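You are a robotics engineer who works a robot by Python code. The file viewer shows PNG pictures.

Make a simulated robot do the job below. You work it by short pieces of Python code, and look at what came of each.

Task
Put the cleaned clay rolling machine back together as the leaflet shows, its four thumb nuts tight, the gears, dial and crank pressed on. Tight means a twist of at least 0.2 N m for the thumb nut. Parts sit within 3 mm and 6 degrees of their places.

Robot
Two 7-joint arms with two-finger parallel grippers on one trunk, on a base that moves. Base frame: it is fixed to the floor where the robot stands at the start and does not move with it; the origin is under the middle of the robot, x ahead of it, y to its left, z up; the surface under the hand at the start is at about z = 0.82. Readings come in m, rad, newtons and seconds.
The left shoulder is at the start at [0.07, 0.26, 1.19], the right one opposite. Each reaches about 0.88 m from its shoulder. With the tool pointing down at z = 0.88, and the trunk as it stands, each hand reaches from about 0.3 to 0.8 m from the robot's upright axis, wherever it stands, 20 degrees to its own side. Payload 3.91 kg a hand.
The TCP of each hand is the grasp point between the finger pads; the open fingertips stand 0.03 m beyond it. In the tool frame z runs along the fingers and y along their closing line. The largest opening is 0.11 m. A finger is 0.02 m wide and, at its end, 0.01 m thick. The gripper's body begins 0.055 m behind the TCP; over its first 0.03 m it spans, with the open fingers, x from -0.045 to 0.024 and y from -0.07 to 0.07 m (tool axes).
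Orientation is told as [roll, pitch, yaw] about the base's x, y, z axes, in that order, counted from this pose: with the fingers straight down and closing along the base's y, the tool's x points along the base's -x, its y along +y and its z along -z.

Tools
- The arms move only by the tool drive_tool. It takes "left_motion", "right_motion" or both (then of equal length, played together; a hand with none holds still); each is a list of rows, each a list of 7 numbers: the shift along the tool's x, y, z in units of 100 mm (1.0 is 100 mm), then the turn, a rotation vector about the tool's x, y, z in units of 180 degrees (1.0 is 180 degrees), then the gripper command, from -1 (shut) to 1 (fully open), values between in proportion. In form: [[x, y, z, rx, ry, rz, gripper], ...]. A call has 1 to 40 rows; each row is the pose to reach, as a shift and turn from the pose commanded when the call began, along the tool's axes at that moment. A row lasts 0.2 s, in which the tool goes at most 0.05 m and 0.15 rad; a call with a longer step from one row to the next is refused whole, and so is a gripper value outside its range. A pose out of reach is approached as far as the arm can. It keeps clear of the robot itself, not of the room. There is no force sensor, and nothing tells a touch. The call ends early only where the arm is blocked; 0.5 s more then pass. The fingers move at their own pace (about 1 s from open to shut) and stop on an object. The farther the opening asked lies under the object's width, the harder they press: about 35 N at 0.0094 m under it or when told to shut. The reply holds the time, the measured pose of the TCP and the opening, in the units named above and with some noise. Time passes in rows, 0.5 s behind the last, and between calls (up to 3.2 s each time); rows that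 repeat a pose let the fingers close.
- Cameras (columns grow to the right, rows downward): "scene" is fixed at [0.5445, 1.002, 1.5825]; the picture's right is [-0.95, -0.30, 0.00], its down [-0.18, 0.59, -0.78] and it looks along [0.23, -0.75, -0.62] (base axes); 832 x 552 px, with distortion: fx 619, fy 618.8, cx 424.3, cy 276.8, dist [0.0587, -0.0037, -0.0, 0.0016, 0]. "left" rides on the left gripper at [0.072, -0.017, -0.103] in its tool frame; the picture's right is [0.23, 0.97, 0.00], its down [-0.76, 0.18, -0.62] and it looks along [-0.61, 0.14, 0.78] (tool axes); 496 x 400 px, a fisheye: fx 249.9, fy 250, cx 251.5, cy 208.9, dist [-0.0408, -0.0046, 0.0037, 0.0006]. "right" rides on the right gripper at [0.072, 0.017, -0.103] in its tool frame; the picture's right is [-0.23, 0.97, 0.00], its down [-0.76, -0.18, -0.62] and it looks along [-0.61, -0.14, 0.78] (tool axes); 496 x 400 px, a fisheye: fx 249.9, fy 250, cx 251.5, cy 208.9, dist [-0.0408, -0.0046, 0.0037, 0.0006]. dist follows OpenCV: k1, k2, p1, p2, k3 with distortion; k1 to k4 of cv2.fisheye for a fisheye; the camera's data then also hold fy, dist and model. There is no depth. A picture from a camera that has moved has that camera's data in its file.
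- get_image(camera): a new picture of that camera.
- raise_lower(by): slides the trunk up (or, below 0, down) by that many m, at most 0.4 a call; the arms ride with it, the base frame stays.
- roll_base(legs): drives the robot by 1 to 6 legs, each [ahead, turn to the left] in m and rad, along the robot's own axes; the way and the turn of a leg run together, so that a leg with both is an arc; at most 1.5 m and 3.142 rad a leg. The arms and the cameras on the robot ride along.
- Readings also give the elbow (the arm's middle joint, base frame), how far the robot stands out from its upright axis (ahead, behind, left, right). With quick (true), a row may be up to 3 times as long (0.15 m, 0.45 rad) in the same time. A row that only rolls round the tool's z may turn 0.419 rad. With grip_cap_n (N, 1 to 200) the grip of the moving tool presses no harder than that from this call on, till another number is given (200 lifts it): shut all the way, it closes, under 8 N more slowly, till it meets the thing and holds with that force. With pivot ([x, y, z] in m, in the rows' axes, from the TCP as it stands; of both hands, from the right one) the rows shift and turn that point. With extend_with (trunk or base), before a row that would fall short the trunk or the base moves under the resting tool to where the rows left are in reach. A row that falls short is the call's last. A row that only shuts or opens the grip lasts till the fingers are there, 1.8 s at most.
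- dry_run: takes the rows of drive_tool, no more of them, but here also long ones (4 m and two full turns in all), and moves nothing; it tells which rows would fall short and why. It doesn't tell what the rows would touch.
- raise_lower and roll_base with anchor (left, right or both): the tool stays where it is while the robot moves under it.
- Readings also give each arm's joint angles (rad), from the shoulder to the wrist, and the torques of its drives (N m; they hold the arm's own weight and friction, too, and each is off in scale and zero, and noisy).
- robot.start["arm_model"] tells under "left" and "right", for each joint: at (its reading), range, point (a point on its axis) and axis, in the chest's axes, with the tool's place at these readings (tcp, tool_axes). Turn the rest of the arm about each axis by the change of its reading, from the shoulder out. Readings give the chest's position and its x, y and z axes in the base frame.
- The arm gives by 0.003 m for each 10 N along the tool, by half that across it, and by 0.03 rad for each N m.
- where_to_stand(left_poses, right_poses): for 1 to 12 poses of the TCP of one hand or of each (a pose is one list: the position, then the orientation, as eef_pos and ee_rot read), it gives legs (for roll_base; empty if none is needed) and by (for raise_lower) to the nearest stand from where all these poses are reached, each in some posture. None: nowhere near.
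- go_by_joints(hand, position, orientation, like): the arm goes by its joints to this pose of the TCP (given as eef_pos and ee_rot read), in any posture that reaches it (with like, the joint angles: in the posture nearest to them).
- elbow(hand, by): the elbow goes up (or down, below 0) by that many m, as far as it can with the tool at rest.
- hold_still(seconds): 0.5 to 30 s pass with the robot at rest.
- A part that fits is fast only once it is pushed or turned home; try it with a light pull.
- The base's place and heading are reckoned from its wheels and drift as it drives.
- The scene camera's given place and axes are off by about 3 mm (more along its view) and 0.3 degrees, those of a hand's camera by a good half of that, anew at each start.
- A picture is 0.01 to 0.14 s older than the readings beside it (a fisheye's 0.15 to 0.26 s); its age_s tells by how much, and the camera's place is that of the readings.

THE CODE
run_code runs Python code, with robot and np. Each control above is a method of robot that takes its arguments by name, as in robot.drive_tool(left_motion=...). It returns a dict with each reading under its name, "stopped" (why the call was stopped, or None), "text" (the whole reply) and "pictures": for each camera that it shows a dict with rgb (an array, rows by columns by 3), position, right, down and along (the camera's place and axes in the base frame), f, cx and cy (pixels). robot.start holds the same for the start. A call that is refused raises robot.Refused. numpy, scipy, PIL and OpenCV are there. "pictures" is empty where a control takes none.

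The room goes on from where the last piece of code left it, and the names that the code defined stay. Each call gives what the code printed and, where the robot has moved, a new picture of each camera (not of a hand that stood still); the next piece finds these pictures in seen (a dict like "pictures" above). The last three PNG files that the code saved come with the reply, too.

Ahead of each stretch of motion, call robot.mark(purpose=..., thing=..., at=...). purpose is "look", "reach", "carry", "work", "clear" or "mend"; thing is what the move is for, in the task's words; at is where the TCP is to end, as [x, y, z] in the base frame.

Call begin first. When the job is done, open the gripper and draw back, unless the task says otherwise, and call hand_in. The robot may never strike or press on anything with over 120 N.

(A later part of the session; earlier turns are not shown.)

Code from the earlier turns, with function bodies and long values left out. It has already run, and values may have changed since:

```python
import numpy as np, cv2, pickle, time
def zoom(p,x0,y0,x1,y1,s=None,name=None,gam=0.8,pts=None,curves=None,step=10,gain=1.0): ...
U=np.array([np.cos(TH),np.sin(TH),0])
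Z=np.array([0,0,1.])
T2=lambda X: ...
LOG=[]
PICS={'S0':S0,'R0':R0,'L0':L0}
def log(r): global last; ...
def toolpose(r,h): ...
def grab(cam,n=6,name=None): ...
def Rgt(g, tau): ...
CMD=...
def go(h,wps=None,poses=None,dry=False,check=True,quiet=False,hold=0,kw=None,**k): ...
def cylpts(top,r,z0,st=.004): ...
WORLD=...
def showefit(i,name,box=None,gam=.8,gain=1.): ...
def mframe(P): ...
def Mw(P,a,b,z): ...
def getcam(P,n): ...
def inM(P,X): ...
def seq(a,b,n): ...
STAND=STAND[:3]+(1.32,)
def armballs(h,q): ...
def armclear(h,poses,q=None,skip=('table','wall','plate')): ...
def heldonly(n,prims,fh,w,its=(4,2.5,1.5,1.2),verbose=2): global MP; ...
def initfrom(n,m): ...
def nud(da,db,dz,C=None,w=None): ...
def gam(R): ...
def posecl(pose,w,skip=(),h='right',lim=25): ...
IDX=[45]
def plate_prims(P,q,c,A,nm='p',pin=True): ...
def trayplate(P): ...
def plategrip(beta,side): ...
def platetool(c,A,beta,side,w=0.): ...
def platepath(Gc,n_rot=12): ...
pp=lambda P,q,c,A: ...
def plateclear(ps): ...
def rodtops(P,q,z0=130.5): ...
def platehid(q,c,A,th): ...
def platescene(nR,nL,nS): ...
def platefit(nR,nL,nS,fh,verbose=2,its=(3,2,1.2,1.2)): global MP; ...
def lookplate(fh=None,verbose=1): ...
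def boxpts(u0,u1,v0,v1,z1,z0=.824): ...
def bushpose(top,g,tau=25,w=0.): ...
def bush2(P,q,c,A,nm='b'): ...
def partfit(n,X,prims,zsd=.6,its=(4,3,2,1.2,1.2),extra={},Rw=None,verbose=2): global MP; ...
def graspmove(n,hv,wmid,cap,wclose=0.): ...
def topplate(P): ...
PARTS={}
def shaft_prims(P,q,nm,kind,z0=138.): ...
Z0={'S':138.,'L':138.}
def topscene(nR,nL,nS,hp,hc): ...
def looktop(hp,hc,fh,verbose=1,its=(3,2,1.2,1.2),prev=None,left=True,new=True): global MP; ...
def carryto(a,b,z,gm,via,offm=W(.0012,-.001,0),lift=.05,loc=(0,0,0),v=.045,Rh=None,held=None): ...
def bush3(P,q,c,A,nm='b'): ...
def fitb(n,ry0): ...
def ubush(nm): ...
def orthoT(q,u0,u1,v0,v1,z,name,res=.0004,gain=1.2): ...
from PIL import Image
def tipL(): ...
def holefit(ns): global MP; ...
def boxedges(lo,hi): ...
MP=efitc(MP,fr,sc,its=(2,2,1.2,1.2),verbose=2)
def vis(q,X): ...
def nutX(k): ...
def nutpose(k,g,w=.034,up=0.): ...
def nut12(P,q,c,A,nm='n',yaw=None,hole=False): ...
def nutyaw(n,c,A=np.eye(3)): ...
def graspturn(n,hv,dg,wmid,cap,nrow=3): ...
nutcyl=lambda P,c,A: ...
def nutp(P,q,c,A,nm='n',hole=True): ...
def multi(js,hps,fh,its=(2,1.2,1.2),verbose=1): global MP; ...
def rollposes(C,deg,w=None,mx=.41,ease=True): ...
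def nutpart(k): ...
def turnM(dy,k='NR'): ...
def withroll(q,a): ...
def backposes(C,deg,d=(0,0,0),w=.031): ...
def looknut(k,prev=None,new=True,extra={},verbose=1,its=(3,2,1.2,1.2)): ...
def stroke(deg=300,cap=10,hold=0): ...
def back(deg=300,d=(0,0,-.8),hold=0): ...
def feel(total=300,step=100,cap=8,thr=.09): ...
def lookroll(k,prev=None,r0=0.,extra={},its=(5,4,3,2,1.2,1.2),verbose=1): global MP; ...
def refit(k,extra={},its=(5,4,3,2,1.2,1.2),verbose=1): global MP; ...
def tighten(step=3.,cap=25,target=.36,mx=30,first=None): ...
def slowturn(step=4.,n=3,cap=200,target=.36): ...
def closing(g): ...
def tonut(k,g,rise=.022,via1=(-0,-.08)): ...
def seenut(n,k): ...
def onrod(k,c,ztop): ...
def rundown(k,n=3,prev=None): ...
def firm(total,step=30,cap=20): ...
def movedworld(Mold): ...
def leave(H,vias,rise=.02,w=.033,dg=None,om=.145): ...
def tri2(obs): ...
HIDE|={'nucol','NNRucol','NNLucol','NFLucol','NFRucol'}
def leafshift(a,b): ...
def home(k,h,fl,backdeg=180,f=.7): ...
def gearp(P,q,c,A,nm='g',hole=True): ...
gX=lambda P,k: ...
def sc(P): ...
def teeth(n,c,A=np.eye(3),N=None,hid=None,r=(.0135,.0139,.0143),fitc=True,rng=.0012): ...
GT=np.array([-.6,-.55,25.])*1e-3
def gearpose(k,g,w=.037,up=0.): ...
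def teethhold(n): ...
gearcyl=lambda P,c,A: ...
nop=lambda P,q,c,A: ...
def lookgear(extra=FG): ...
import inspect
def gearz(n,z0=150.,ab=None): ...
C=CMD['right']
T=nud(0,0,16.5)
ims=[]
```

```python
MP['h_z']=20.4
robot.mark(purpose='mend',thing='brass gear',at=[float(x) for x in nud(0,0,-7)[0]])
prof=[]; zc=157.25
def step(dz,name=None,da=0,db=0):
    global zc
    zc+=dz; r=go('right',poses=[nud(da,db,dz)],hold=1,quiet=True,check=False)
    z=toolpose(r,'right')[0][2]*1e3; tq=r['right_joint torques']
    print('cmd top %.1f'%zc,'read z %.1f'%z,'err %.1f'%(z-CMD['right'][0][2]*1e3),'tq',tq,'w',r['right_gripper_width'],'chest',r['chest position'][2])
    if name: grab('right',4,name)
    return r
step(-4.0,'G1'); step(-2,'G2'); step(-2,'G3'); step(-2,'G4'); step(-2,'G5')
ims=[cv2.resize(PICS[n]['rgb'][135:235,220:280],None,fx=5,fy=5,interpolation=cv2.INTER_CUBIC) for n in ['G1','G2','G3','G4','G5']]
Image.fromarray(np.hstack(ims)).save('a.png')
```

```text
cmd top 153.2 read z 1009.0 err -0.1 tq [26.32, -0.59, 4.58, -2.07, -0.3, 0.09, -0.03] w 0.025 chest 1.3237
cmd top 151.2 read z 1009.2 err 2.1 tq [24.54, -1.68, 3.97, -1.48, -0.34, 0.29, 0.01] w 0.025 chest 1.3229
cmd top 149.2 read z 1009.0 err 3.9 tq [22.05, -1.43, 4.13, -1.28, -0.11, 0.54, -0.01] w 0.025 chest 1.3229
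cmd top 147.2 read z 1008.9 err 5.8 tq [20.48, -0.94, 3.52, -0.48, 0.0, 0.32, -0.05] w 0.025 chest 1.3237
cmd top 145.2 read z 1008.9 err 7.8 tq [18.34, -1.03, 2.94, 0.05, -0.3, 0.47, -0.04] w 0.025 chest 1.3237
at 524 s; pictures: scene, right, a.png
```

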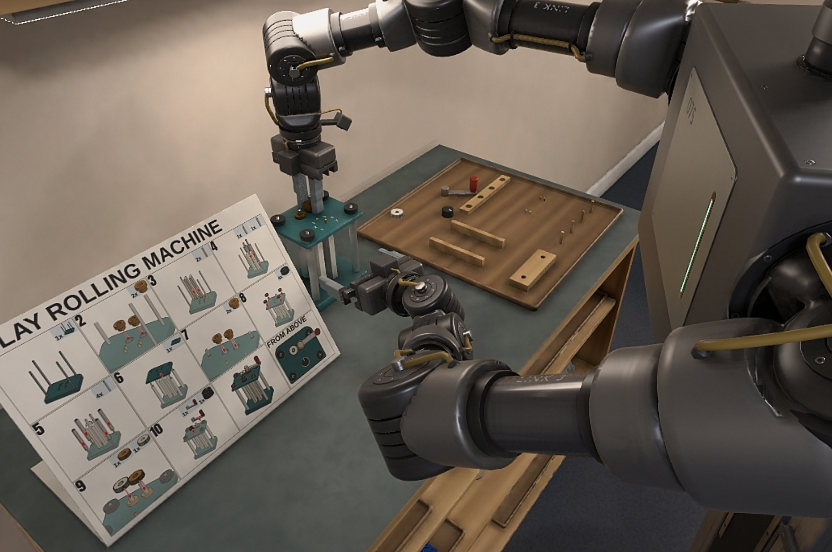

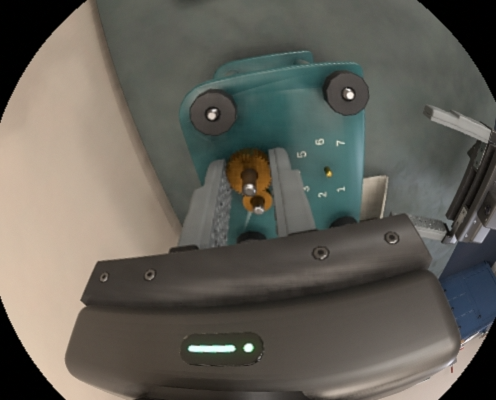

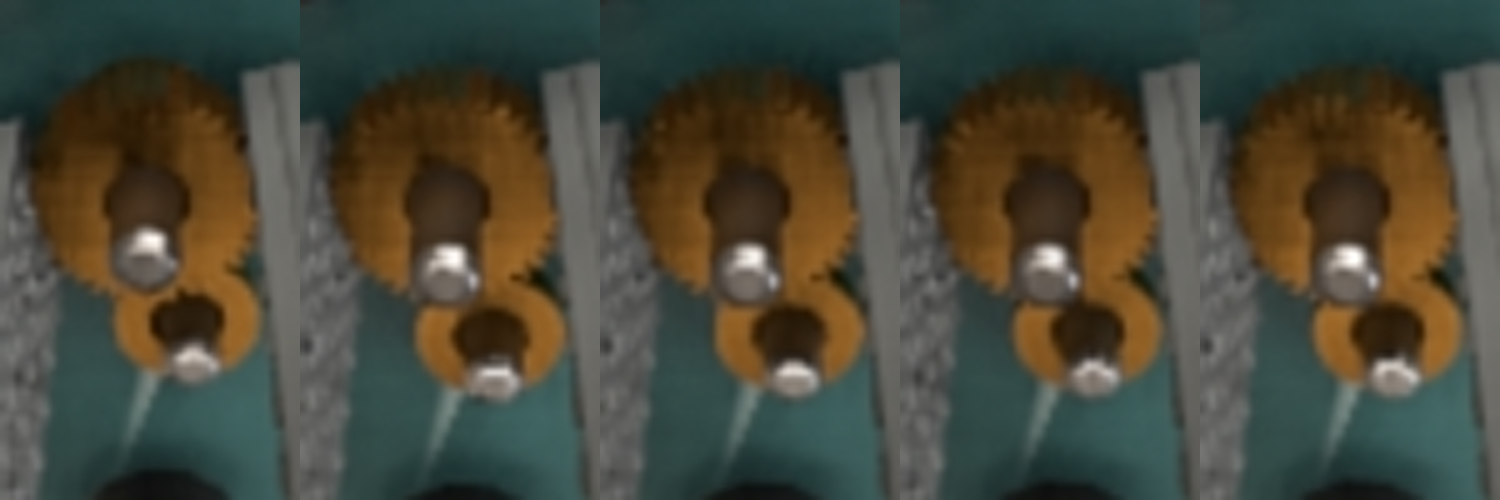

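```python
Z0['L']=155.
IDX[0]=114
c,A=looktop(None,None,{'LLa':.2,'LLb':.2},prev='R113')
gearz('R115',150.5)
for n in ['R111','R112','R113','R114','R115']:
    q=getcam(MP,n); print(n,np.round(inM(MP,q['T'][0]),2),'read',np.round(T2(PICS[n]['tp'])*1e3,1))
showefit(0,'a.png',(150,50,400,260))
ims=[cv2.resize(PICS[n]['rgb'][135:235,220:280],None,fx=6,fy=6,interpolation=cv2.INTER_CUBIC) for n in ['R111','R112','R113','R115']]
Image.fromarray(np.hstack(ims)).save('b.png')
```

```text
LLa=25.15(0.11) LLb=-13.94(0.16) R115.x=0.89(0.07) R115.rx=2.49(1.18) R115.y=-0.49(0.08) R115.ry=-0.26(1.46) R115.z=-0.04(0.15) R115.rz=-1.36(0.88) sdx=0.21(0.08) sdy=0.17(0.07) L115.x=-0.44(0.28) L115.rx=0.14(1.14) L115.y=-0.00(0.20) L115.ry=0.37(1.56) L115.z=-0.32(0.24) L115.rz=-0.09(1.42)
R115 [0.07 0.55 7.6 ] [ 4.5 -4.8 -5.1] reading [-1.   0.2  7.8] prior [-0.9  0.7  7.6]
R115 d [-0.05  0.5 ] phase 1.74 0.029 on ray [ 24.99 -13.99 151.28] TCP [ 24.54 -14.2  171.17]
R111 [ 24.08 -15.28 175.01] read [ 922.8  458.9 1011.7]
R112 [ 24.46 -14.62 174.83] read [ 924.   458.8 1012.1]
R113 [ 24.64 -13.99 171.09] read [ 923.8  458.6 1007.2]
R114 [ 24.82 -14.29 177.66] read [ 924.6  458.4 1013.7]
R115 [ 24.54 -14.2  171.17] read [ 922.8  458.3 1008.9]
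at 524 s; pictures: a.png, b.png
```

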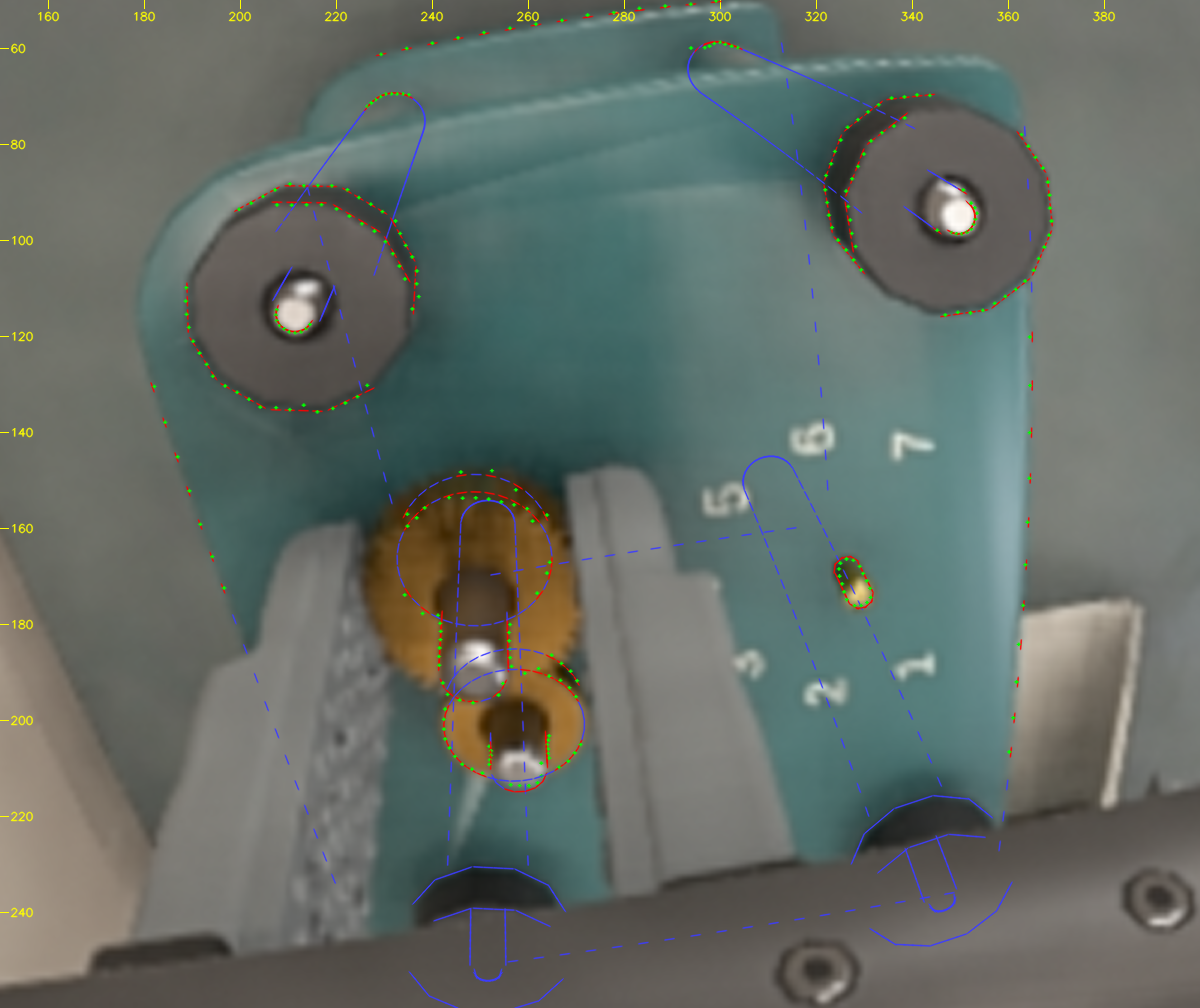

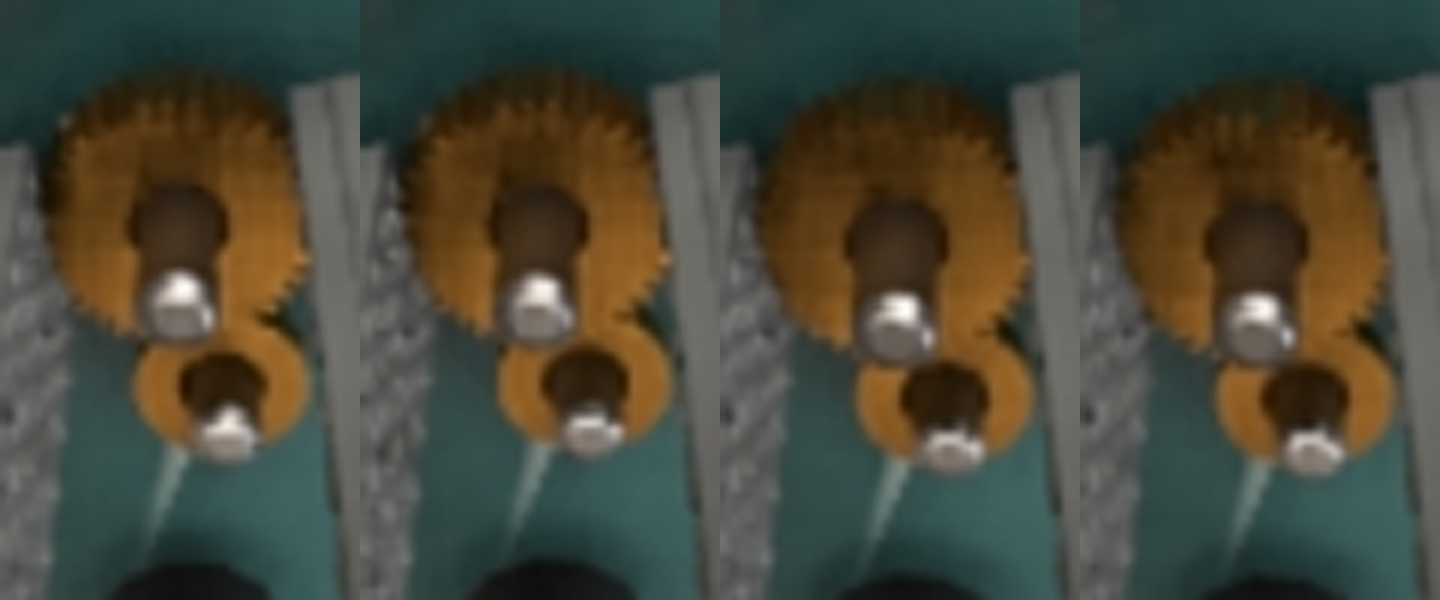

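```python
robot.mark(purpose='work',thing='brass gear',at=[float(x) for x in nud(0,0,8.3)[0]])
zc+=8.3; r=go('right',poses=seq(CMD['right'],nud(0,0,8.3),2),hold=2)
c,A=looktop(None,None,{'LLa':.2,'LLb':.2},prev='R115')
print(zc,np.round(inM(MP,getcam(MP,'R116')['T'][0]),2))
ims=[cv2.resize(PICS[n]['rgb'][135:235,220:280],None,fx=6,fy=6,interpolation=cv2.INTER_CUBIC) for n in ['R115','R116']]
ims+=[cv2.resize(PICS[n]['rgb'][100:200,200:260],None,fx=6,fy=6,interpolation=cv2.INTER_CUBIC) for n in ['L115','L116']]
Image.fromarray(np.hstack(ims)).save('b.png')
```

```text
t 525.0 rows 4 stopped None TCP uvz [0.9236 0.4583 1.009 ] err mm uvz [-0.1  0.2 -0.4] rot mrad [ 2.7  0.7 -5.5] w 0.025 q [1.637, 0.461, -2.077, 0.834, -1.244, 0.365, 0.862] tq [26.33, -1.49, 4.77, -2.19, -0.28, 0.11, -0.03] chest 1.3227
LLa=24.92(0.13) LLb=-13.91(0.18) R116.x=0.53(0.11) R116.rx=-2.46(1.44) R116.y=0.95(0.13) R116.ry=1.92(1.69) R116.z=2.83(0.29) R116.rz=-0.60(1.39) sdx=0.17(0.08) sdy=0.18(0.07) L116.x=-0.74(0.27) L116.rx=0.73(1.14) L116.y=0.77(0.20) L116.ry=0.54(1.56) L116.z=-0.30(0.24) L116.rz=0.16(1.41)
R116 [0.19 1.89 1.88] [-0.4  1.5 -5.1] reading [-0.1  0.2 -0.4] prior [-0.   0.8 -0.9]
153.55 [ 24.61 -12.85 173.76]
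at 525 s; pictures: scene, b.png
```

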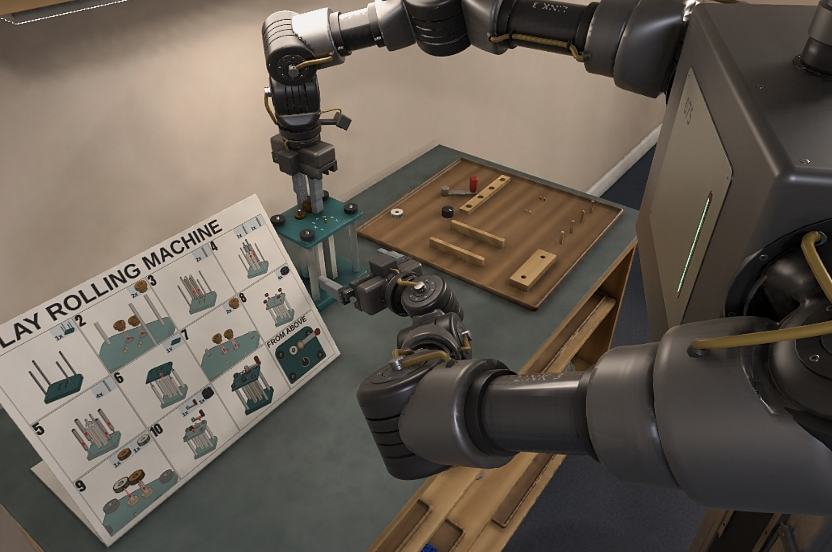

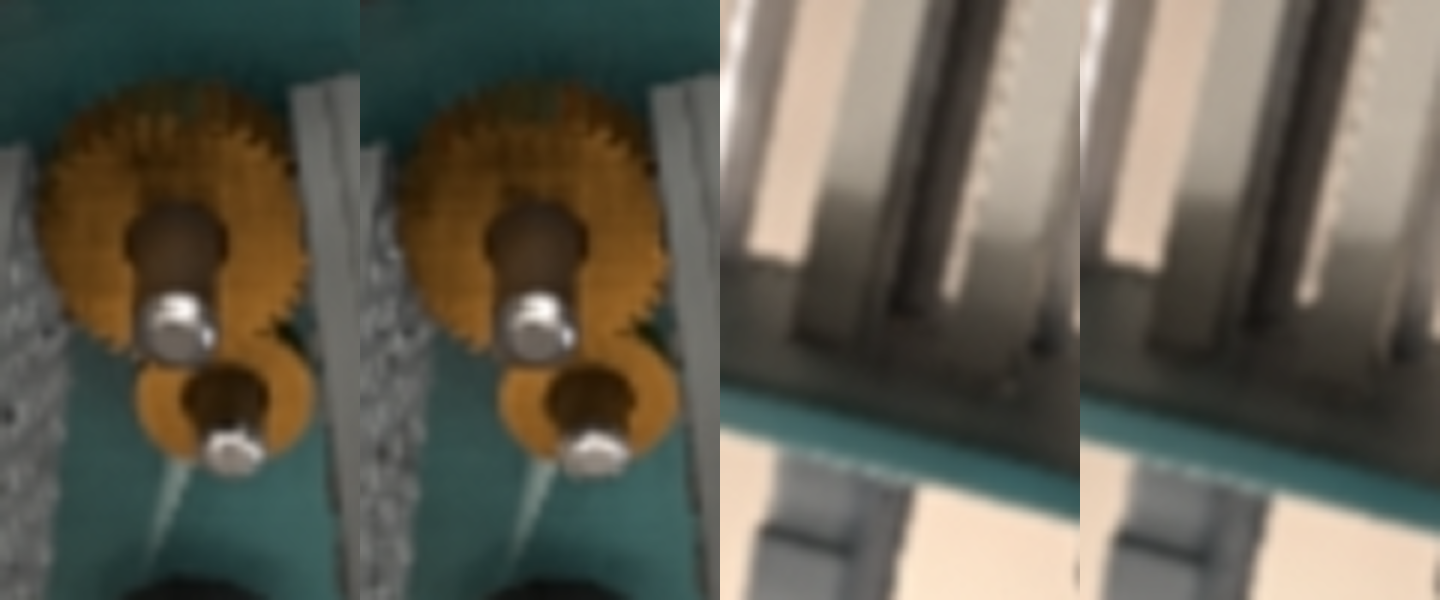

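```python
def step2(dz,name):
    global zc
    zc+=dz; r=go('right',poses=[nud(0,0,dz)],hold=2,quiet=True,check=False)
    z=toolpose(r,'right')[0][2]*1e3; tq=r['right_joint torques']
    print('cmd top %.1f'%zc,'read z %.1f'%z,'err %.1f'%(z-CMD['right'][0][2]*1e3),'tq',tq,'w',r['right_gripper_width'],'chest',r['chest position'][2])
    grab('right',4,name); return r
def shiftpx(n,m,box):
    x0,y0,x1,y1=box; a=cv2.cvtColor(PICS[n]['f32'].astype(np.float32),cv2.COLOR_RGB2GRAY); b=cv2.cvtColor(PICS[m]['f32'].astype(np.float32),cv2.COLOR_RGB2GRAY)
    Xg,Yg=np.meshgrid(np.arange(x0,x1,dtype=np.float32),np.arange(y0,y1,dtype=np.float32)); best=None
    for dy in np.arange(-6,6.01,.1):
        for dx in np.arange(-1.5,1.51,.1):
            p=cv2.remap(b,(Xg+dx).astype(np.float32),(Yg+dy).astype(np.float32),cv2.INTER_CUBIC); e=np.corrcoef(p.ravel(),a[y0:y1,x0:x1].ravel())[0,1]
            if best is None or e>best[0]: best=(e,dx,dy)
    return np.round(best,2)
step2(1.5,'G6')
BX={'long tip':(243,181,256,197),'short tip':(251,204,265,216),'pin':(321,163,335,180)}
d={k:shiftpx('R116','G6',b) for k,b in BX.items()}; print(d)
if abs(d['long tip'][2])<.5:
    step2(1.5,'G7'); print({k:shiftpx('R116','G7',b) for k,b in BX.items()})
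ims=[cv2.resize(PICS[n]['rgb'][135:235,220:280],None,fx=6,fy=6,interpolation=cv2.INTER_CUBIC) for n in ['R116','G6','G7'] if n in PICS]
Image.fromarray(np.hstack(ims)).save('b.png')
```

```text
cmd top 155.1 read z 1009.6 err -1.3 tq [27.74, -1.3, 4.67, -2.59, -0.48, 0.09, -0.1] w 0.025 chest 1.3229
{'long tip': array([ 0.99,  0.  , -0.  ]), 'short tip': array([ 0.99, -0.1 , -0.1 ]), 'pin': array([ 0.98, -0.5 , -0.  ])}
cmd top 156.6 read z 1009.8 err -2.6 tq [28.94, -1.37, 5.14, -3.21, -0.37, 0.14, -0.11] w 0.025 chest 1.3225
{'long tip': array([ 0.99,  0.  , -0.  ]), 'short tip': array([ 0.94, -0.2 , -1.3 ]), 'pin': array([ 0.98, -0.8 , -0.8 ])}
at 526 s; pictures: scene, b.png
```

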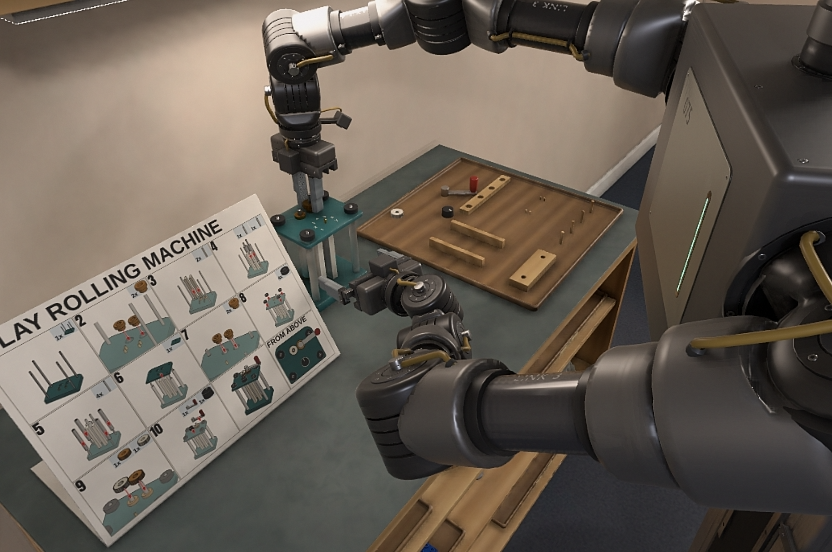

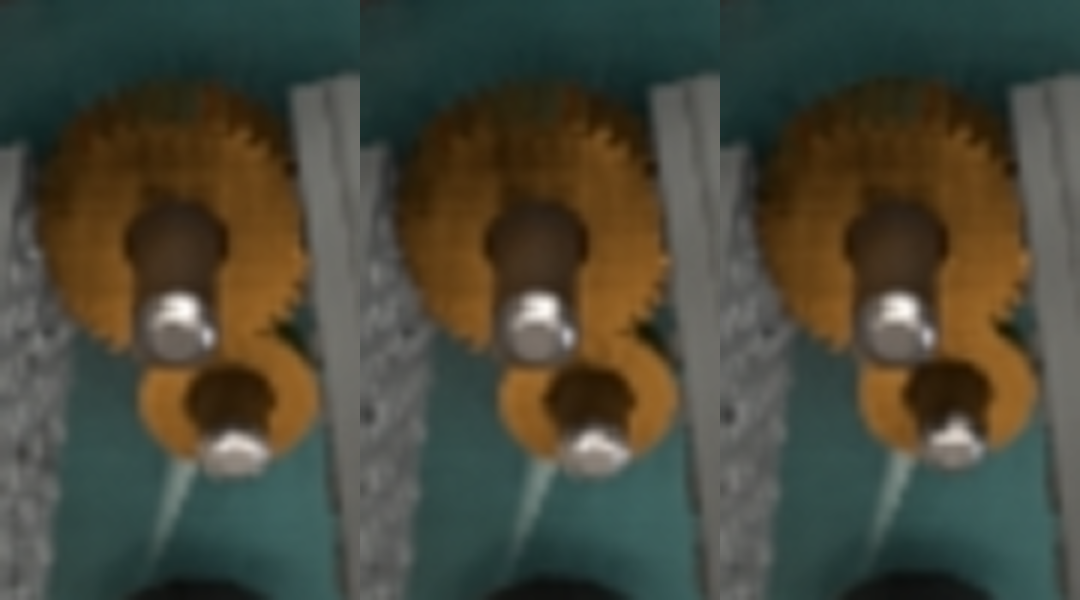

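```python
print(list(WORLD.keys())); print(PARTS['NFR'], HIDE)
print(np.round(inM(MP,WORLD[[k for k in WORLD if 'haft' in k or k=='LL'][0]].max(0)),1) if any('haft' in k or k=='LL' for k in WORLD) else '')
for k,P in WORLD.items():
    Q=np.array([inM(MP,x) for x in P[::max(1,len(P)//300)]]); print(k,len(P),np.round(Q.min(0)),np.round(Q.max(0)))
```

```text
['leaflet', 'wall', 'table', 'NR', 'NL', 'FL', 'FR', 'crank', 'scrL', 'scrR', 'rS', 'rL', 'TFL', 'TNL', 'TFR', 'TNR', 'top', 'pin', 'bars', 'rack', 'pegs', 'bar4', 'rimR', 'rimF', 'dial', 'U1', 'U2', 'NNR', 'NFL', 'NNL', 'NFR', 'gearW']
(<function nutpart.<locals>.<lambda> at 0x7fd2d42ad080>, <function nutpart.<locals>.<lambda> at 0x7fd2d42ad1c0>) {'NFRucol', 'nucol', 'NFLucol', 'NNLucol', 'pHL', 'pHR', 'NNRucol', 'peR'}

leaflet 4442 [-162.  117.  -17.] [ 31. 545. 246.]
wall 1925 [ 154. -568.  -18.] [182. 232. 482.]
table 4836 [-441. -628.  -17.] [187. 486. -17.]
NR 847 [-41. -56.  -1.] [-35. -50. 150.]
NL 847 [-40.  52.  -1.] [-35.  58. 150.]
FL 847 [34. 52. -1.] [ 39.  58. 150.]
FR 847 [ 33. -56.  -1.] [ 39. -50. 150.]
crank 132 [ -48. -462.  -13.] [ -32. -446.   28.]
scrL 504 [-19.   8.   5.] [ 11.  20. 127.]
scrR 504 [-19. -20.   5.] [ 11.  -8. 127.]
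rS 429 [13.  2.  5.] [ 37.  27. 151.]
rL 473 [ 13. -26.   6.] [ 37.  -1. 168.]
TFL 363 [30. 47.  0.] [ 44.  61. 128.]
TNL 363 [-44.  47.   0.] [-30.  61. 128.]
TFR 363 [ 30. -61.   0.] [ 44. -47. 128.]
TNR 363 [-44. -61.   0.] [-30. -47. 128.]
top 2160 [-53. -70. 128.] [ 61.  70. 136.]
pin 44 [-27.  -2. 135.] [-23.   2. 144.]
bars 1080 [-219. -317.  -14.] [ -79. -225.    6.]
rack 2080 [-327. -338.  -14.] [-282. -215.   -4.]
pegs 440 [-303. -554.  -13.] [-292. -398.   19.]
bar4 2016 [ -83. -564.  -14.] [ -51. -375.   -7.]
rimR 1064 [-320. -595.  -14.] [  80. -573.   -6.]
rimF 1668 [  63. -581.  -14.] [  86. -163.   -6.]
dial 66 [ -57. -357.  -13.] [ -33. -332.    4.]
U1 33 [ 16.   4. 135.] [ 35.  24. 141.]
U2 33 [ 16. -24. 135.] [ 35.  -4. 141.]
NNR 55 [-50. -67. 136.] [-25. -41. 148.]
NFL 55 [ 24.  41. 136.] [ 49.  67. 148.]
NNL 55 [-50.  41. 136.] [-25.  67. 148.]
NFR 55 [ 24. -67. 136.] [ 49. -41. 148.]
gearW 33 [  29. -290.  -13.] [  58. -261.   -5.]
at 526 s; pictures: none, as the robot has not moved
```

```python
cB=Mw(MP,25.05,-13.9,150.6); WORLD['gB']=cylpts(cB,.0135,cB[2]-.008)
def gearpart(a,b,z,nm):
    return (lambda P,q:{},lambda P:[(Mw(P,a,b,z),.0155,Mw(P,a,b,z)[2]-.009,Mw(P,a,b,z)[2]+.0005)])
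PARTS['gB']=gearpart(25.05,-13.9,150.6,'gB'); Z0['L']=153.
Csave=CMD['right']; D=nud(0,0,-4.5); CMD['right']=D
print(np.round(inM(MP,D[0]),1), gam(D[1]))
H=gearpose('W',0,w=.037,up=.0105); print(T2(H[0]),posecl(gearpose('W',0),.037),inM(MP,H[0]))
ps,cl=leave(H,[((25,-75,203),.1),((36,-215,150),.7)],rise=.028,w=.034)
CMD['right']=Csave
go('right',poses=[D]+ps,hold=2,dry=True)
orthoT(getcam(MP,'S116'),.80,.98,.0,.26,.832,'a.png',res=.0003)
```

```text
[ 24.5 -14.8 170.4] 90.06451321383994
[0.9331 0.1976 0.8678] {'table': (6.8, 'finger'), 'rimF': (13.9, 'finger'), 'gearW': (3.3, 'finger')} [  42.7763 -274.7586   30.2322]
17 {'scrL': (19.0, 'finger', 0), 'scrR': (13.4, 'finger', 0), 'rS': (19.0, 'finger', 0), 'rL': (12.8, 'finger', 0), 'top': (4.3, 'finger', 0), 'pin': (20.4, 'finger', 1), 'U1': (14.2, 'finger', 0), 'U2': (6.7, 'finger', 0), 'NFR': (16.6, 'finger', 2), 'gB': (3.4, 'finger', 0), 'FR': (19.8, 'finger', 3), 'gearW': (6.4, 'finger', 16), 'rimF': (15.2, 'finger', 16), 'table': (17.3, 'finger', 16)} {'shelf': (23.8, 1, 3), 'qend': [1.25, 0.63, -2.27, 0.28, -0.92, 0.71, 2.01], 'ikerr': np.float64(0.0001)}
20 rows: every row is in reach
at 526 s; pictures: scene, a.png
```

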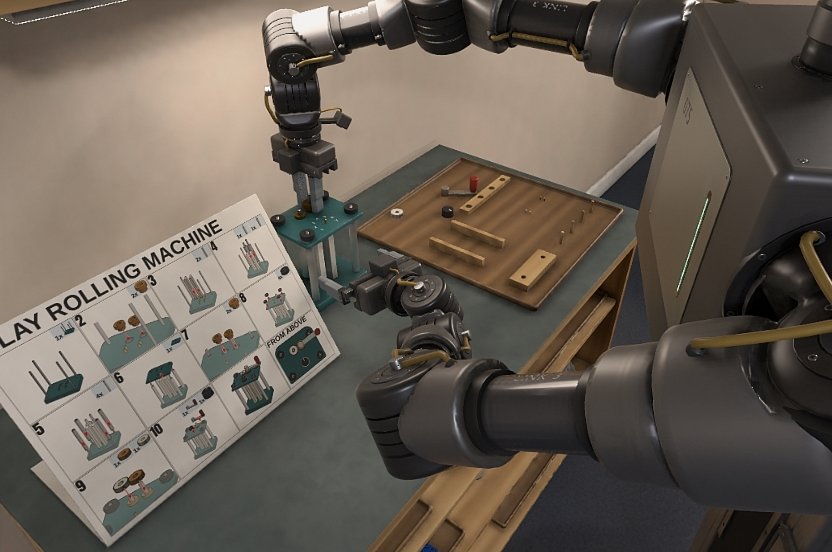

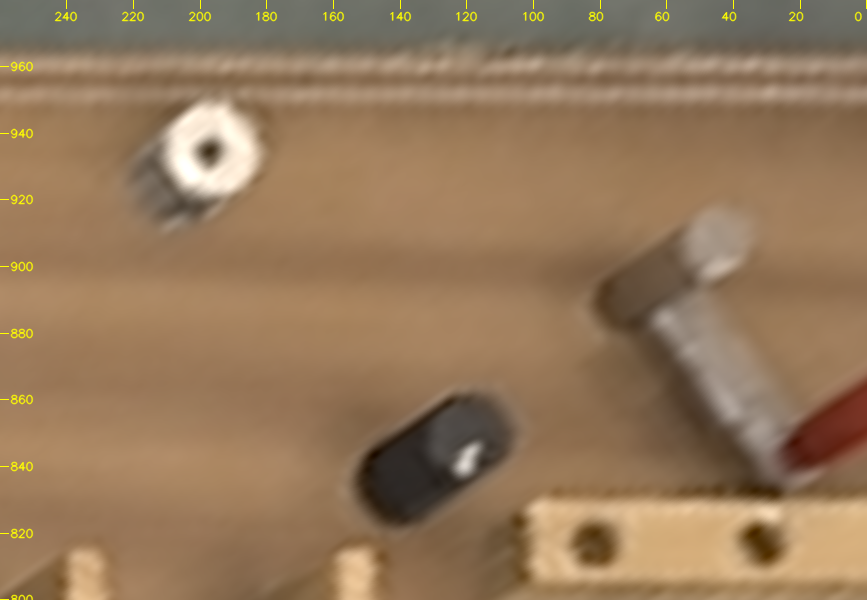

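```python
G=gearpose('W',0,w=.037)
go('right',poses=[D]+ps+[G,(G[0]-Z*.004+U*.004,G[1],G[2])],dry=True)
print(armclear('right',[D]+ps+[G]))
for n in PICS:
    if n[0]=='P' and PICS[n]['cam']=='right' and not n.endswith('c'):
        r=LOG[PICS[n]['logi']]; print(n,np.round(T2(PICS[n]['tp']),3),r['right_joint angles'],r['chest position'][2])
```

```text
20 rows: every row is in reach
{'shelf': (23.8, 1, 4), 'qend': [1.22, 0.61, -2.34, 0.27, -0.85, 0.76, 2.09], 'ikerr': np.float64(0.0001)}
P1 [0.582 0.024 0.959] [1.18, 2.098, -2.103, 1.761, -0.23, 0.604, 0.74] 1.3022
P2 [ 0.579 -0.026  0.959] [1.112, 2.051, -2.155, 1.573, -0.101, 0.777, 0.764] 1.3052
P3 [ 0.582 -0.078  0.96 ] [1.103, 1.977, -2.269, 1.349, 0.084, 0.944, 0.857] 1.3069
P4 [0.791 0.209 0.878] [1.414, 0.859, -2.171, 0.927, -1.295, 0.55, 0.482] 1.3051
P5 [0.792 0.209 0.874] [1.403, 0.852, -2.173, 0.911, -1.288, 0.555, 0.476] 1.3051
P6 [0.794 0.207 0.888] [1.438, 0.876, -2.162, 0.955, -1.314, 0.532, 0.487] 1.3051
P7 [0.651 0.255 0.872] [1.417, 1.332, -2.122, 1.869, -0.831, 0.113, 0.208] 1.3062
P8 [ 0.781 -0.081  0.874] [1.033, 1.443, -2.094, 0.833, -0.234, 0.747, 1.169] 1.3069
P9 [ 0.782 -0.08   0.87 ] [1.005, 1.52, -1.972, 1.042, -0.284, 0.422, 1.593] 1.3069
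P10 [0.736 0.076 0.872] [1.487, 1.454, -2.157, 1.522, -0.906, 0.021, -1.309] 1.3059
P11 [0.848 0.17  0.871] [1.496, 1.079, -2.169, 1.192, -0.932, 0.201, -1.829] 1.3018
P12 [0.79  0.061 0.875] [1.426, 1.318, -2.129, 1.239, -0.89, 0.178, -1.1] 1.3105
P13 [0.784 0.002 0.874] [1.398, 1.346, -2.155, 1.08, -0.867, 0.293, -1.084] 1.3088
P14 [ 0.637 -0.014  0.869] [1.635, 1.728, -2.379, 1.56, -0.826, 0.002, 0.623] 1.317
at 526 s; pictures: scene
```

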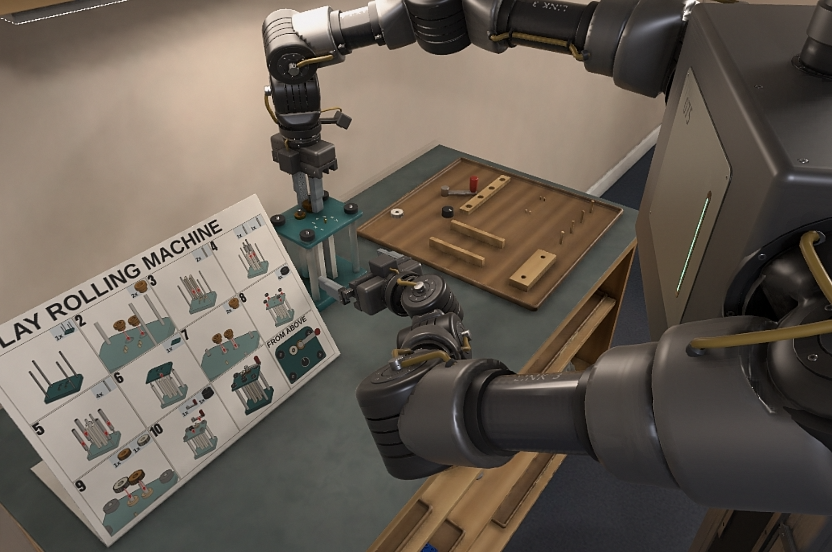

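```python
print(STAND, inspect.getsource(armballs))
print(last['text'])
print(robot.start['arm_model']['right'])
```

```text
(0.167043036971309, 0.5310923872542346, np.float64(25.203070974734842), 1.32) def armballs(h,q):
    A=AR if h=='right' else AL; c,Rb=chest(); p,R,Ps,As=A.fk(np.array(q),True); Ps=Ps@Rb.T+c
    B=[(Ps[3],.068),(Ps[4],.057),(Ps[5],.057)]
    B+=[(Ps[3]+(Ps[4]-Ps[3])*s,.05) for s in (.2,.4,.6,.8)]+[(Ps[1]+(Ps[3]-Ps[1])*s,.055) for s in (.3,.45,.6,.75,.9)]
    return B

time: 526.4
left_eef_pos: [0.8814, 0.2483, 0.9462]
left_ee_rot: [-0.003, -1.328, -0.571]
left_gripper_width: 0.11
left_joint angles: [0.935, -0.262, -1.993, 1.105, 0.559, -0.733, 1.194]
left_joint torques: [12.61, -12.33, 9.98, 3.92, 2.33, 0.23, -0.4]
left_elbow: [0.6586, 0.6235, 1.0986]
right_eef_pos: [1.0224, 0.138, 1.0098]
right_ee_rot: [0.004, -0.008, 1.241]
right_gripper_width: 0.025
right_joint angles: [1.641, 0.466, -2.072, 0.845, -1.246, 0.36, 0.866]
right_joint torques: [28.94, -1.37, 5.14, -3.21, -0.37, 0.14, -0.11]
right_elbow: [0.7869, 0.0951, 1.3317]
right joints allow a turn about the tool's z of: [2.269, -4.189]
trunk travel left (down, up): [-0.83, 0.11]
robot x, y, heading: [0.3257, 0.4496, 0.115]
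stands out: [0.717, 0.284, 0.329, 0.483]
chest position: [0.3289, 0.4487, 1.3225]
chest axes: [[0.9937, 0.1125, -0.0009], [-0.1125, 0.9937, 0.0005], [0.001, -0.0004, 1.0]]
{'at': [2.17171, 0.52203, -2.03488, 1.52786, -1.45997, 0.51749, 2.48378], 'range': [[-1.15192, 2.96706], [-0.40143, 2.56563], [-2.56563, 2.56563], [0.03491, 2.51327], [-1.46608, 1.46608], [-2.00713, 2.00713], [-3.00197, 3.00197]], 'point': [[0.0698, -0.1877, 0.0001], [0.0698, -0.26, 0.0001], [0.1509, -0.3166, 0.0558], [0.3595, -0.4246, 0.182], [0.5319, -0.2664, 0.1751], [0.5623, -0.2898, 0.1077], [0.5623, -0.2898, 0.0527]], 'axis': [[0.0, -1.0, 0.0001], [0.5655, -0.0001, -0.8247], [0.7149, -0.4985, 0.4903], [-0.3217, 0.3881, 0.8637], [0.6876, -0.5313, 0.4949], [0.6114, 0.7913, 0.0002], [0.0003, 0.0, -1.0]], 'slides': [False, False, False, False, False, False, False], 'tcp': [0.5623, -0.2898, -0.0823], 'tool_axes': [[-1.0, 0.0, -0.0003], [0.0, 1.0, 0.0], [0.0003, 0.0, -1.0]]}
at 526 s; pictures: none, as the robot has not moved
```

```python
print(GT)
GT2=GT+np.array([0,0,.0007]); R8=Rgt(0,8); H=(gX(MP,'W')-R8@GT2+Z*.0105,R8,.037)
Csave=CMD['right']; D=nud(0,0,-4.5); CMD['right']=D
ps,cl=leave(H,[((25,-75,203),.1),((33,-215,150),.7)],rise=.028,w=.034)
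CMD['right']=Csave
print(posecl((H[0]-Z*.0105,H[1]),.037))
robot.mark(purpose='clear',thing='brass gear',at=[float(x) for x in ps[0][0]])
go('right',poses=[D,ps[0]])
robot.mark(purpose='reach',thing='white gear',at=[float(x) for x in H[0]])
go('right',poses=ps[1:],hold=2)
grab('right',5,'P15'); grab('scene',8,'SP15')
zoom(PICS['P15'],170,110,340,260,name='a.png')
zoom(PICS['SP15'],260,180,370,270,name='b.png')
```

```text
[-0.0006 -0.0006  0.025 ]
17 {'scrL': (19.0, 'finger', 0), 'scrR': (13.4, 'finger', 0), 'rS': (19.0, 'finger', 0), 'rL': (12.8, 'finger', 0), 'top': (4.3, 'finger', 0), 'pin': (20.4, 'finger', 1), 'U1': (14.2, 'finger', 0), 'U2': (6.7, 'finger', 0), 'NFR': (16.6, 'finger', 2), 'gB': (3.4, 'finger', 0), 'FR': (19.8, 'finger', 3), 'gearW': (6.9, 'finger', 16), 'rimF': (15.8, 'finger', 16), 'table': (17.1, 'finger', 16)} {'shelf': (24.1, 1, 3), 'qend': [1.25, 0.89, -1.8, 0.76, -0.95, 0.14, 1.97], 'ikerr': np.float64(0.0001)}
{'table': (6.7, 'finger'), 'rimF': (13.4, 'finger'), 'gearW': (3.3, 'finger')}
t 527.3 rows 2 stopped None TCP uvz [0.9232 0.4586 1.0091] err mm uvz [-0.6  0.5  1.2] rot mrad [ 4.7  2.7 -4.5] w 0.0346 q [1.635, 0.463, -2.073, 0.836, -1.243, 0.363, 0.862] tq [26.04, -1.47, 4.2, -2.32, -0.35, 0.21, -0.1] chest 1.3221
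t 530.9 rows 18 stopped None TCP uvz [0.9288 0.1972 0.8693] err mm uvz [-0.7 -0.4  1.1] rot mrad [ 1.   3.6 -5.5] w 0.0365 q [1.25, 0.899, -1.798, 0.768, -0.958, 0.14, 1.976] tq [19.71, 4.42, 4.54, -0.8, -0.03, 0.0, 0.0] chest 1.3218
at 531 s; pictures: scene, right, a.png, b.png
```

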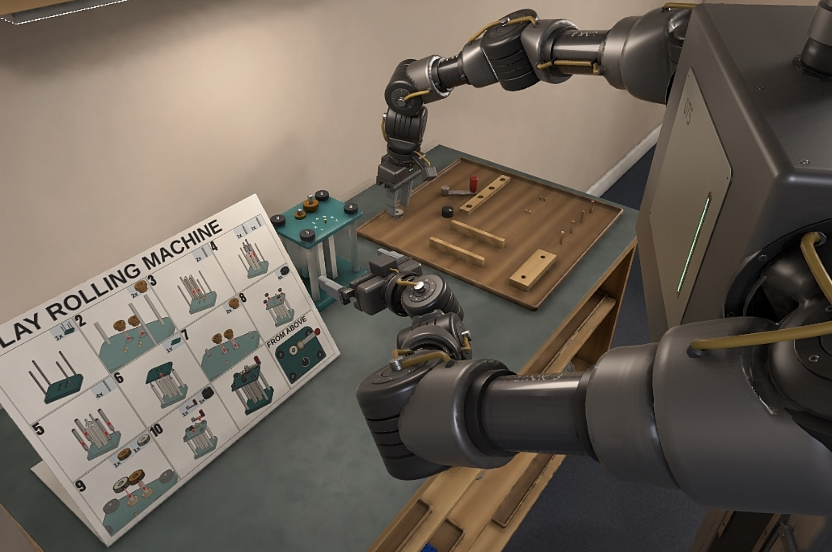

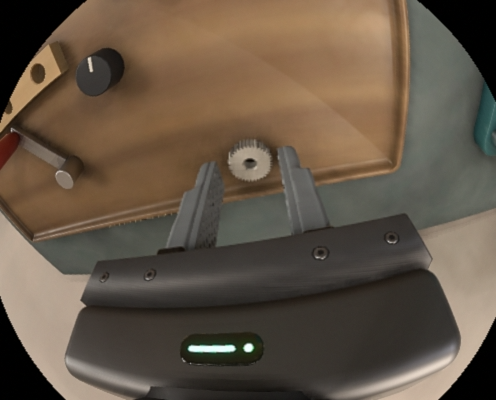

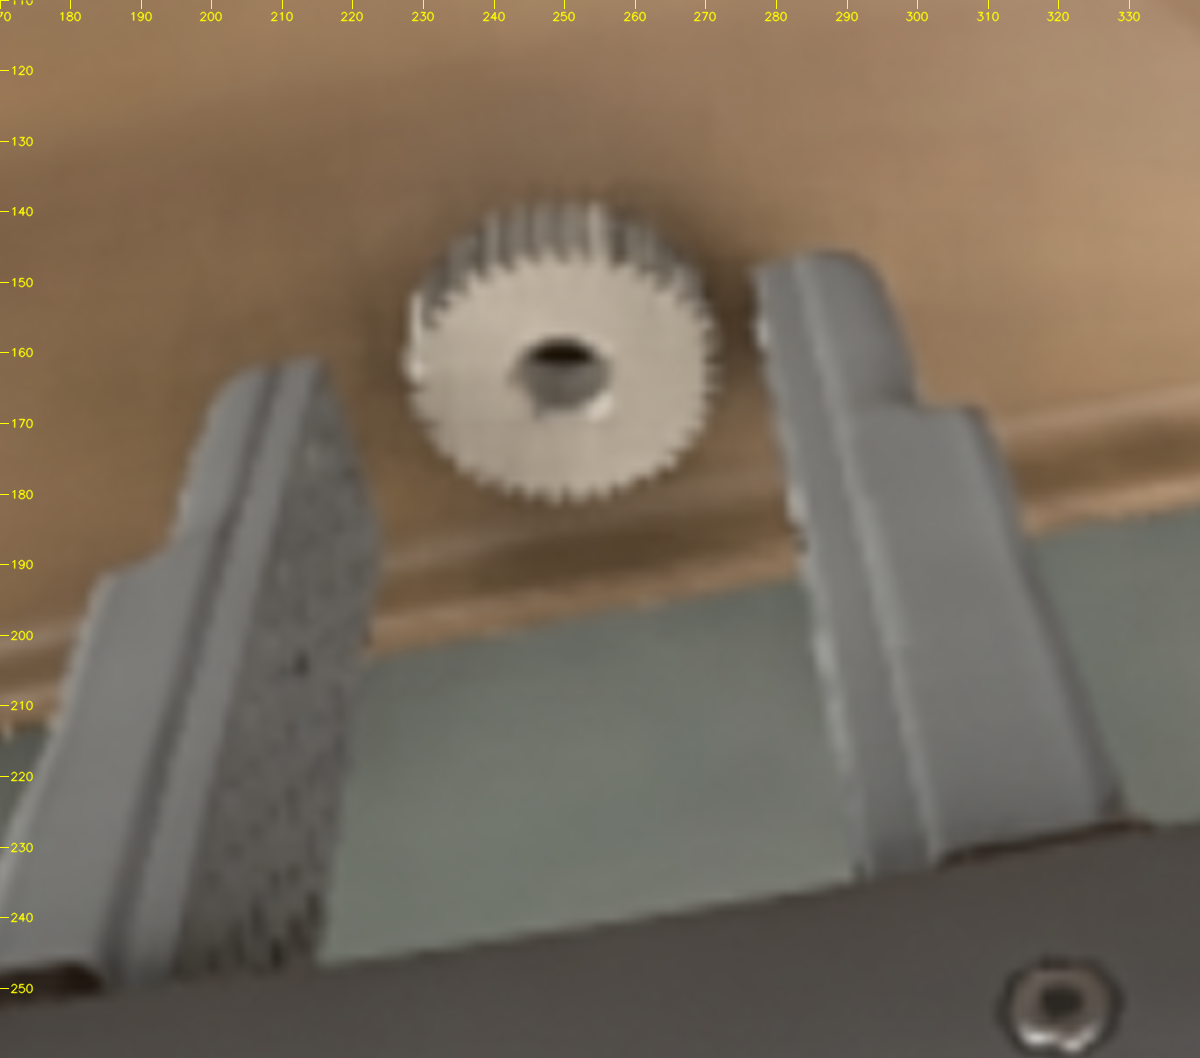

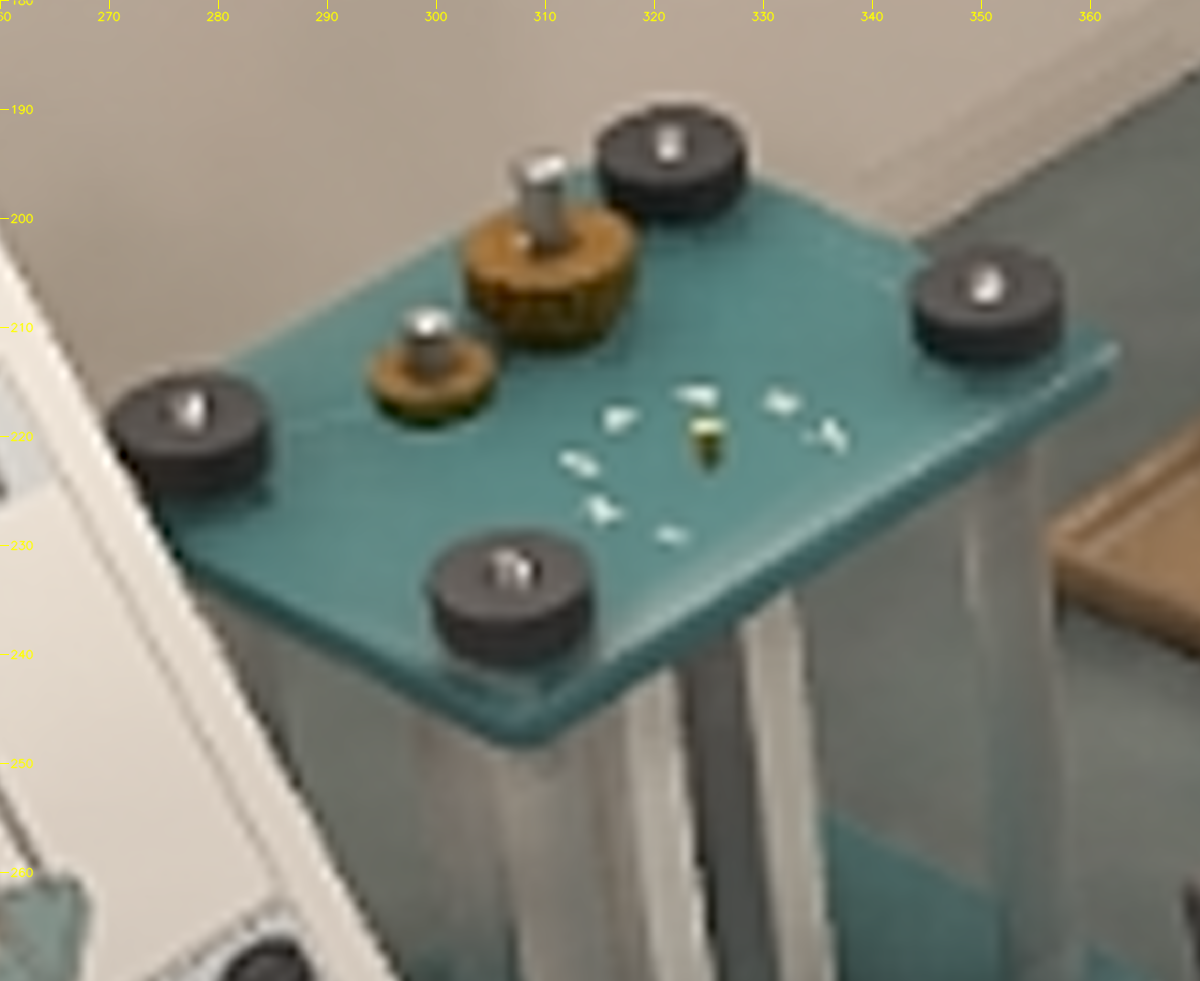

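```python
MP.update(h_rx=0.,h_ry=0.,h_rz=0.)
gR0=(MP['gR'],MP['gr'],MP['gRb'])
c=partfit('P15',gX(MP,'W'),gearp,zsd=.6,extra={'gR':.5,'gr':.5,'gRb':.5})
showefit(0,'a.png',(200,120,300,210))
print(gR0,MP['gR'],MP['gr'],MP['gRb']); 
ph=teethhold('P15')
q=getcam(MP,'P14'); print('P14 fit', T2(q['T'][0]))
```

```text
Xx=1.27(0.38) Xy=-1.04(0.23) Xz=0.02(0.59) gR=13.73(0.10) gr=4.57(0.13) gRb=13.73(0.18)
   gtop:74/-0.02/0.40 gbot:26/-0.08/0.55 ghole:19/0.01/0.30
[0.9353 0.1965 0.8323] [-1.9091 -0.988  37.4527]
(np.float64(13.687179161632468), np.float64(4.273982751979256), np.float64(13.863644391678614)) 13.732844453318837 4.574542037423396 13.732650712916426
held [-2.05 -0.46 37.47] tooth 3.76 0.035
P14 fit [ 0.638  -0.0137  0.8686]
at 531 s; pictures: a.png
```

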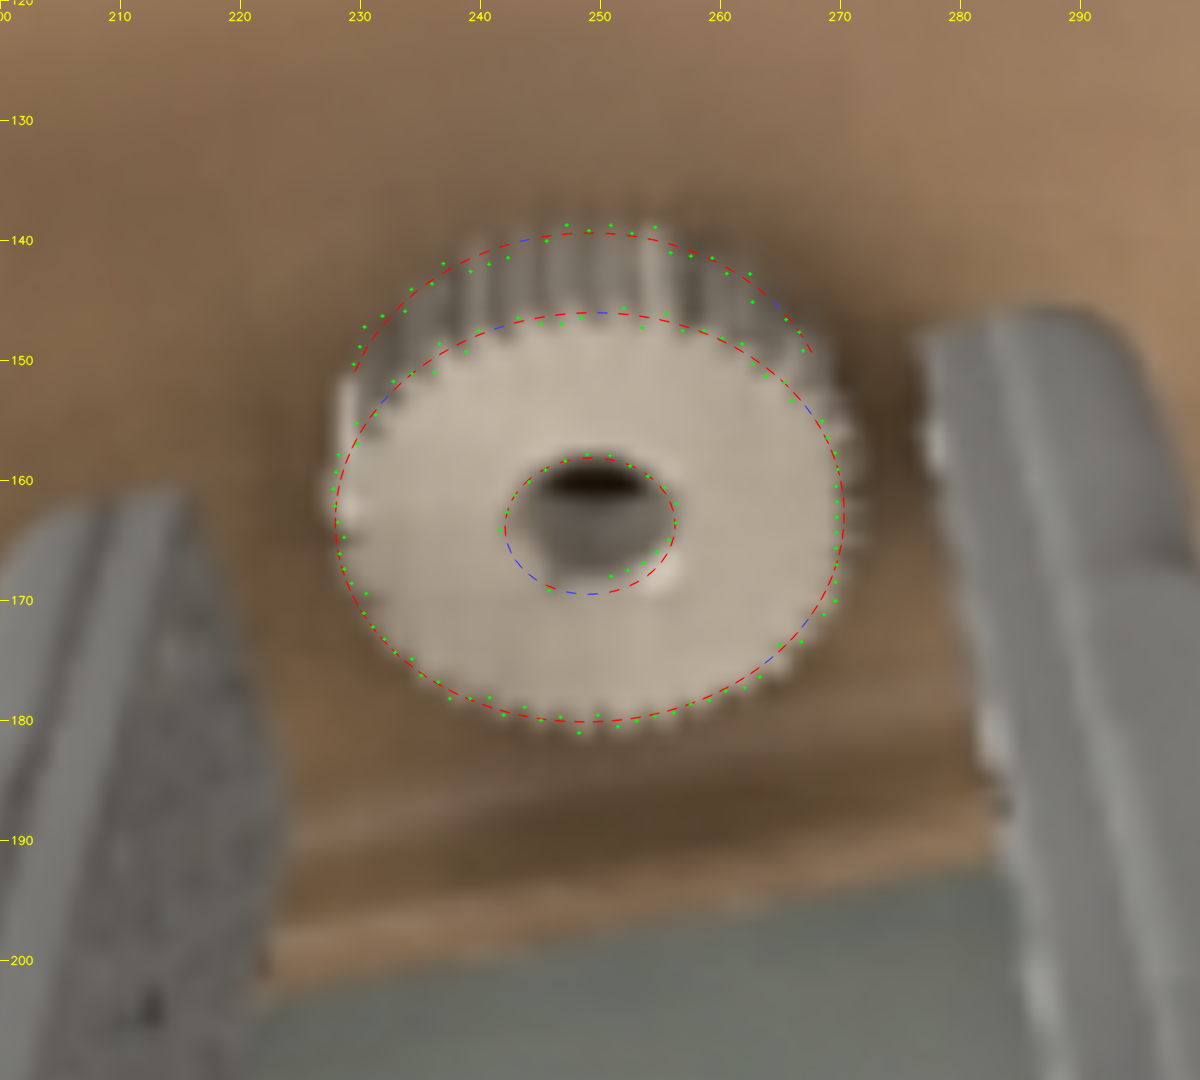

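```python
robot.mark(purpose='reach',thing='white gear',at=[float(x) for x in CMD['right'][0]-Z*.0115])
graspturn('P15',GT2+np.array([0,0,.0002]),0,.033,200,nrow=2)
c,A=heldonly('P15c',gearp,{'h_x':1,'h_y':1,'h_z':.7,'h_rx':15,'h_ry':15},.0257)
ph=teethhold('P15c')
showefit(0,'a.png',(200,120,300,210))
```

```text
move [  3.    0.1 -11.3] turn 0
t 532.4 rows 4 stopped None TCP uvz [0.9325 0.1977 0.8574] err mm uvz [-0.   0.   0.5] rot mrad [ 2.   4.6 -3.3] w 0.0251 q [1.225, 0.855, -1.808, 0.679, -0.939, 0.18, 1.951] tq [19.46, 4.91, 3.66, -1.41, -0.04, 0.09, -0.03] chest 1.3218
h_x=0.14(0.28) h_y=-1.34(0.13) h_z=26.24(0.53) h_rx=7.03(11.92) h_ry=1.31(10.75)
   gtop:46/0.05/0.41 gbot:24/-0.02/0.51 ghole:23/-0.25/0.37
[0.9347 0.1962 0.8319] [ 3.7027 -6.1144]
held [ 0.13 -0.59 26.24] tooth 3.98 0.053
at 532 s; pictures: scene, right, a.png
```

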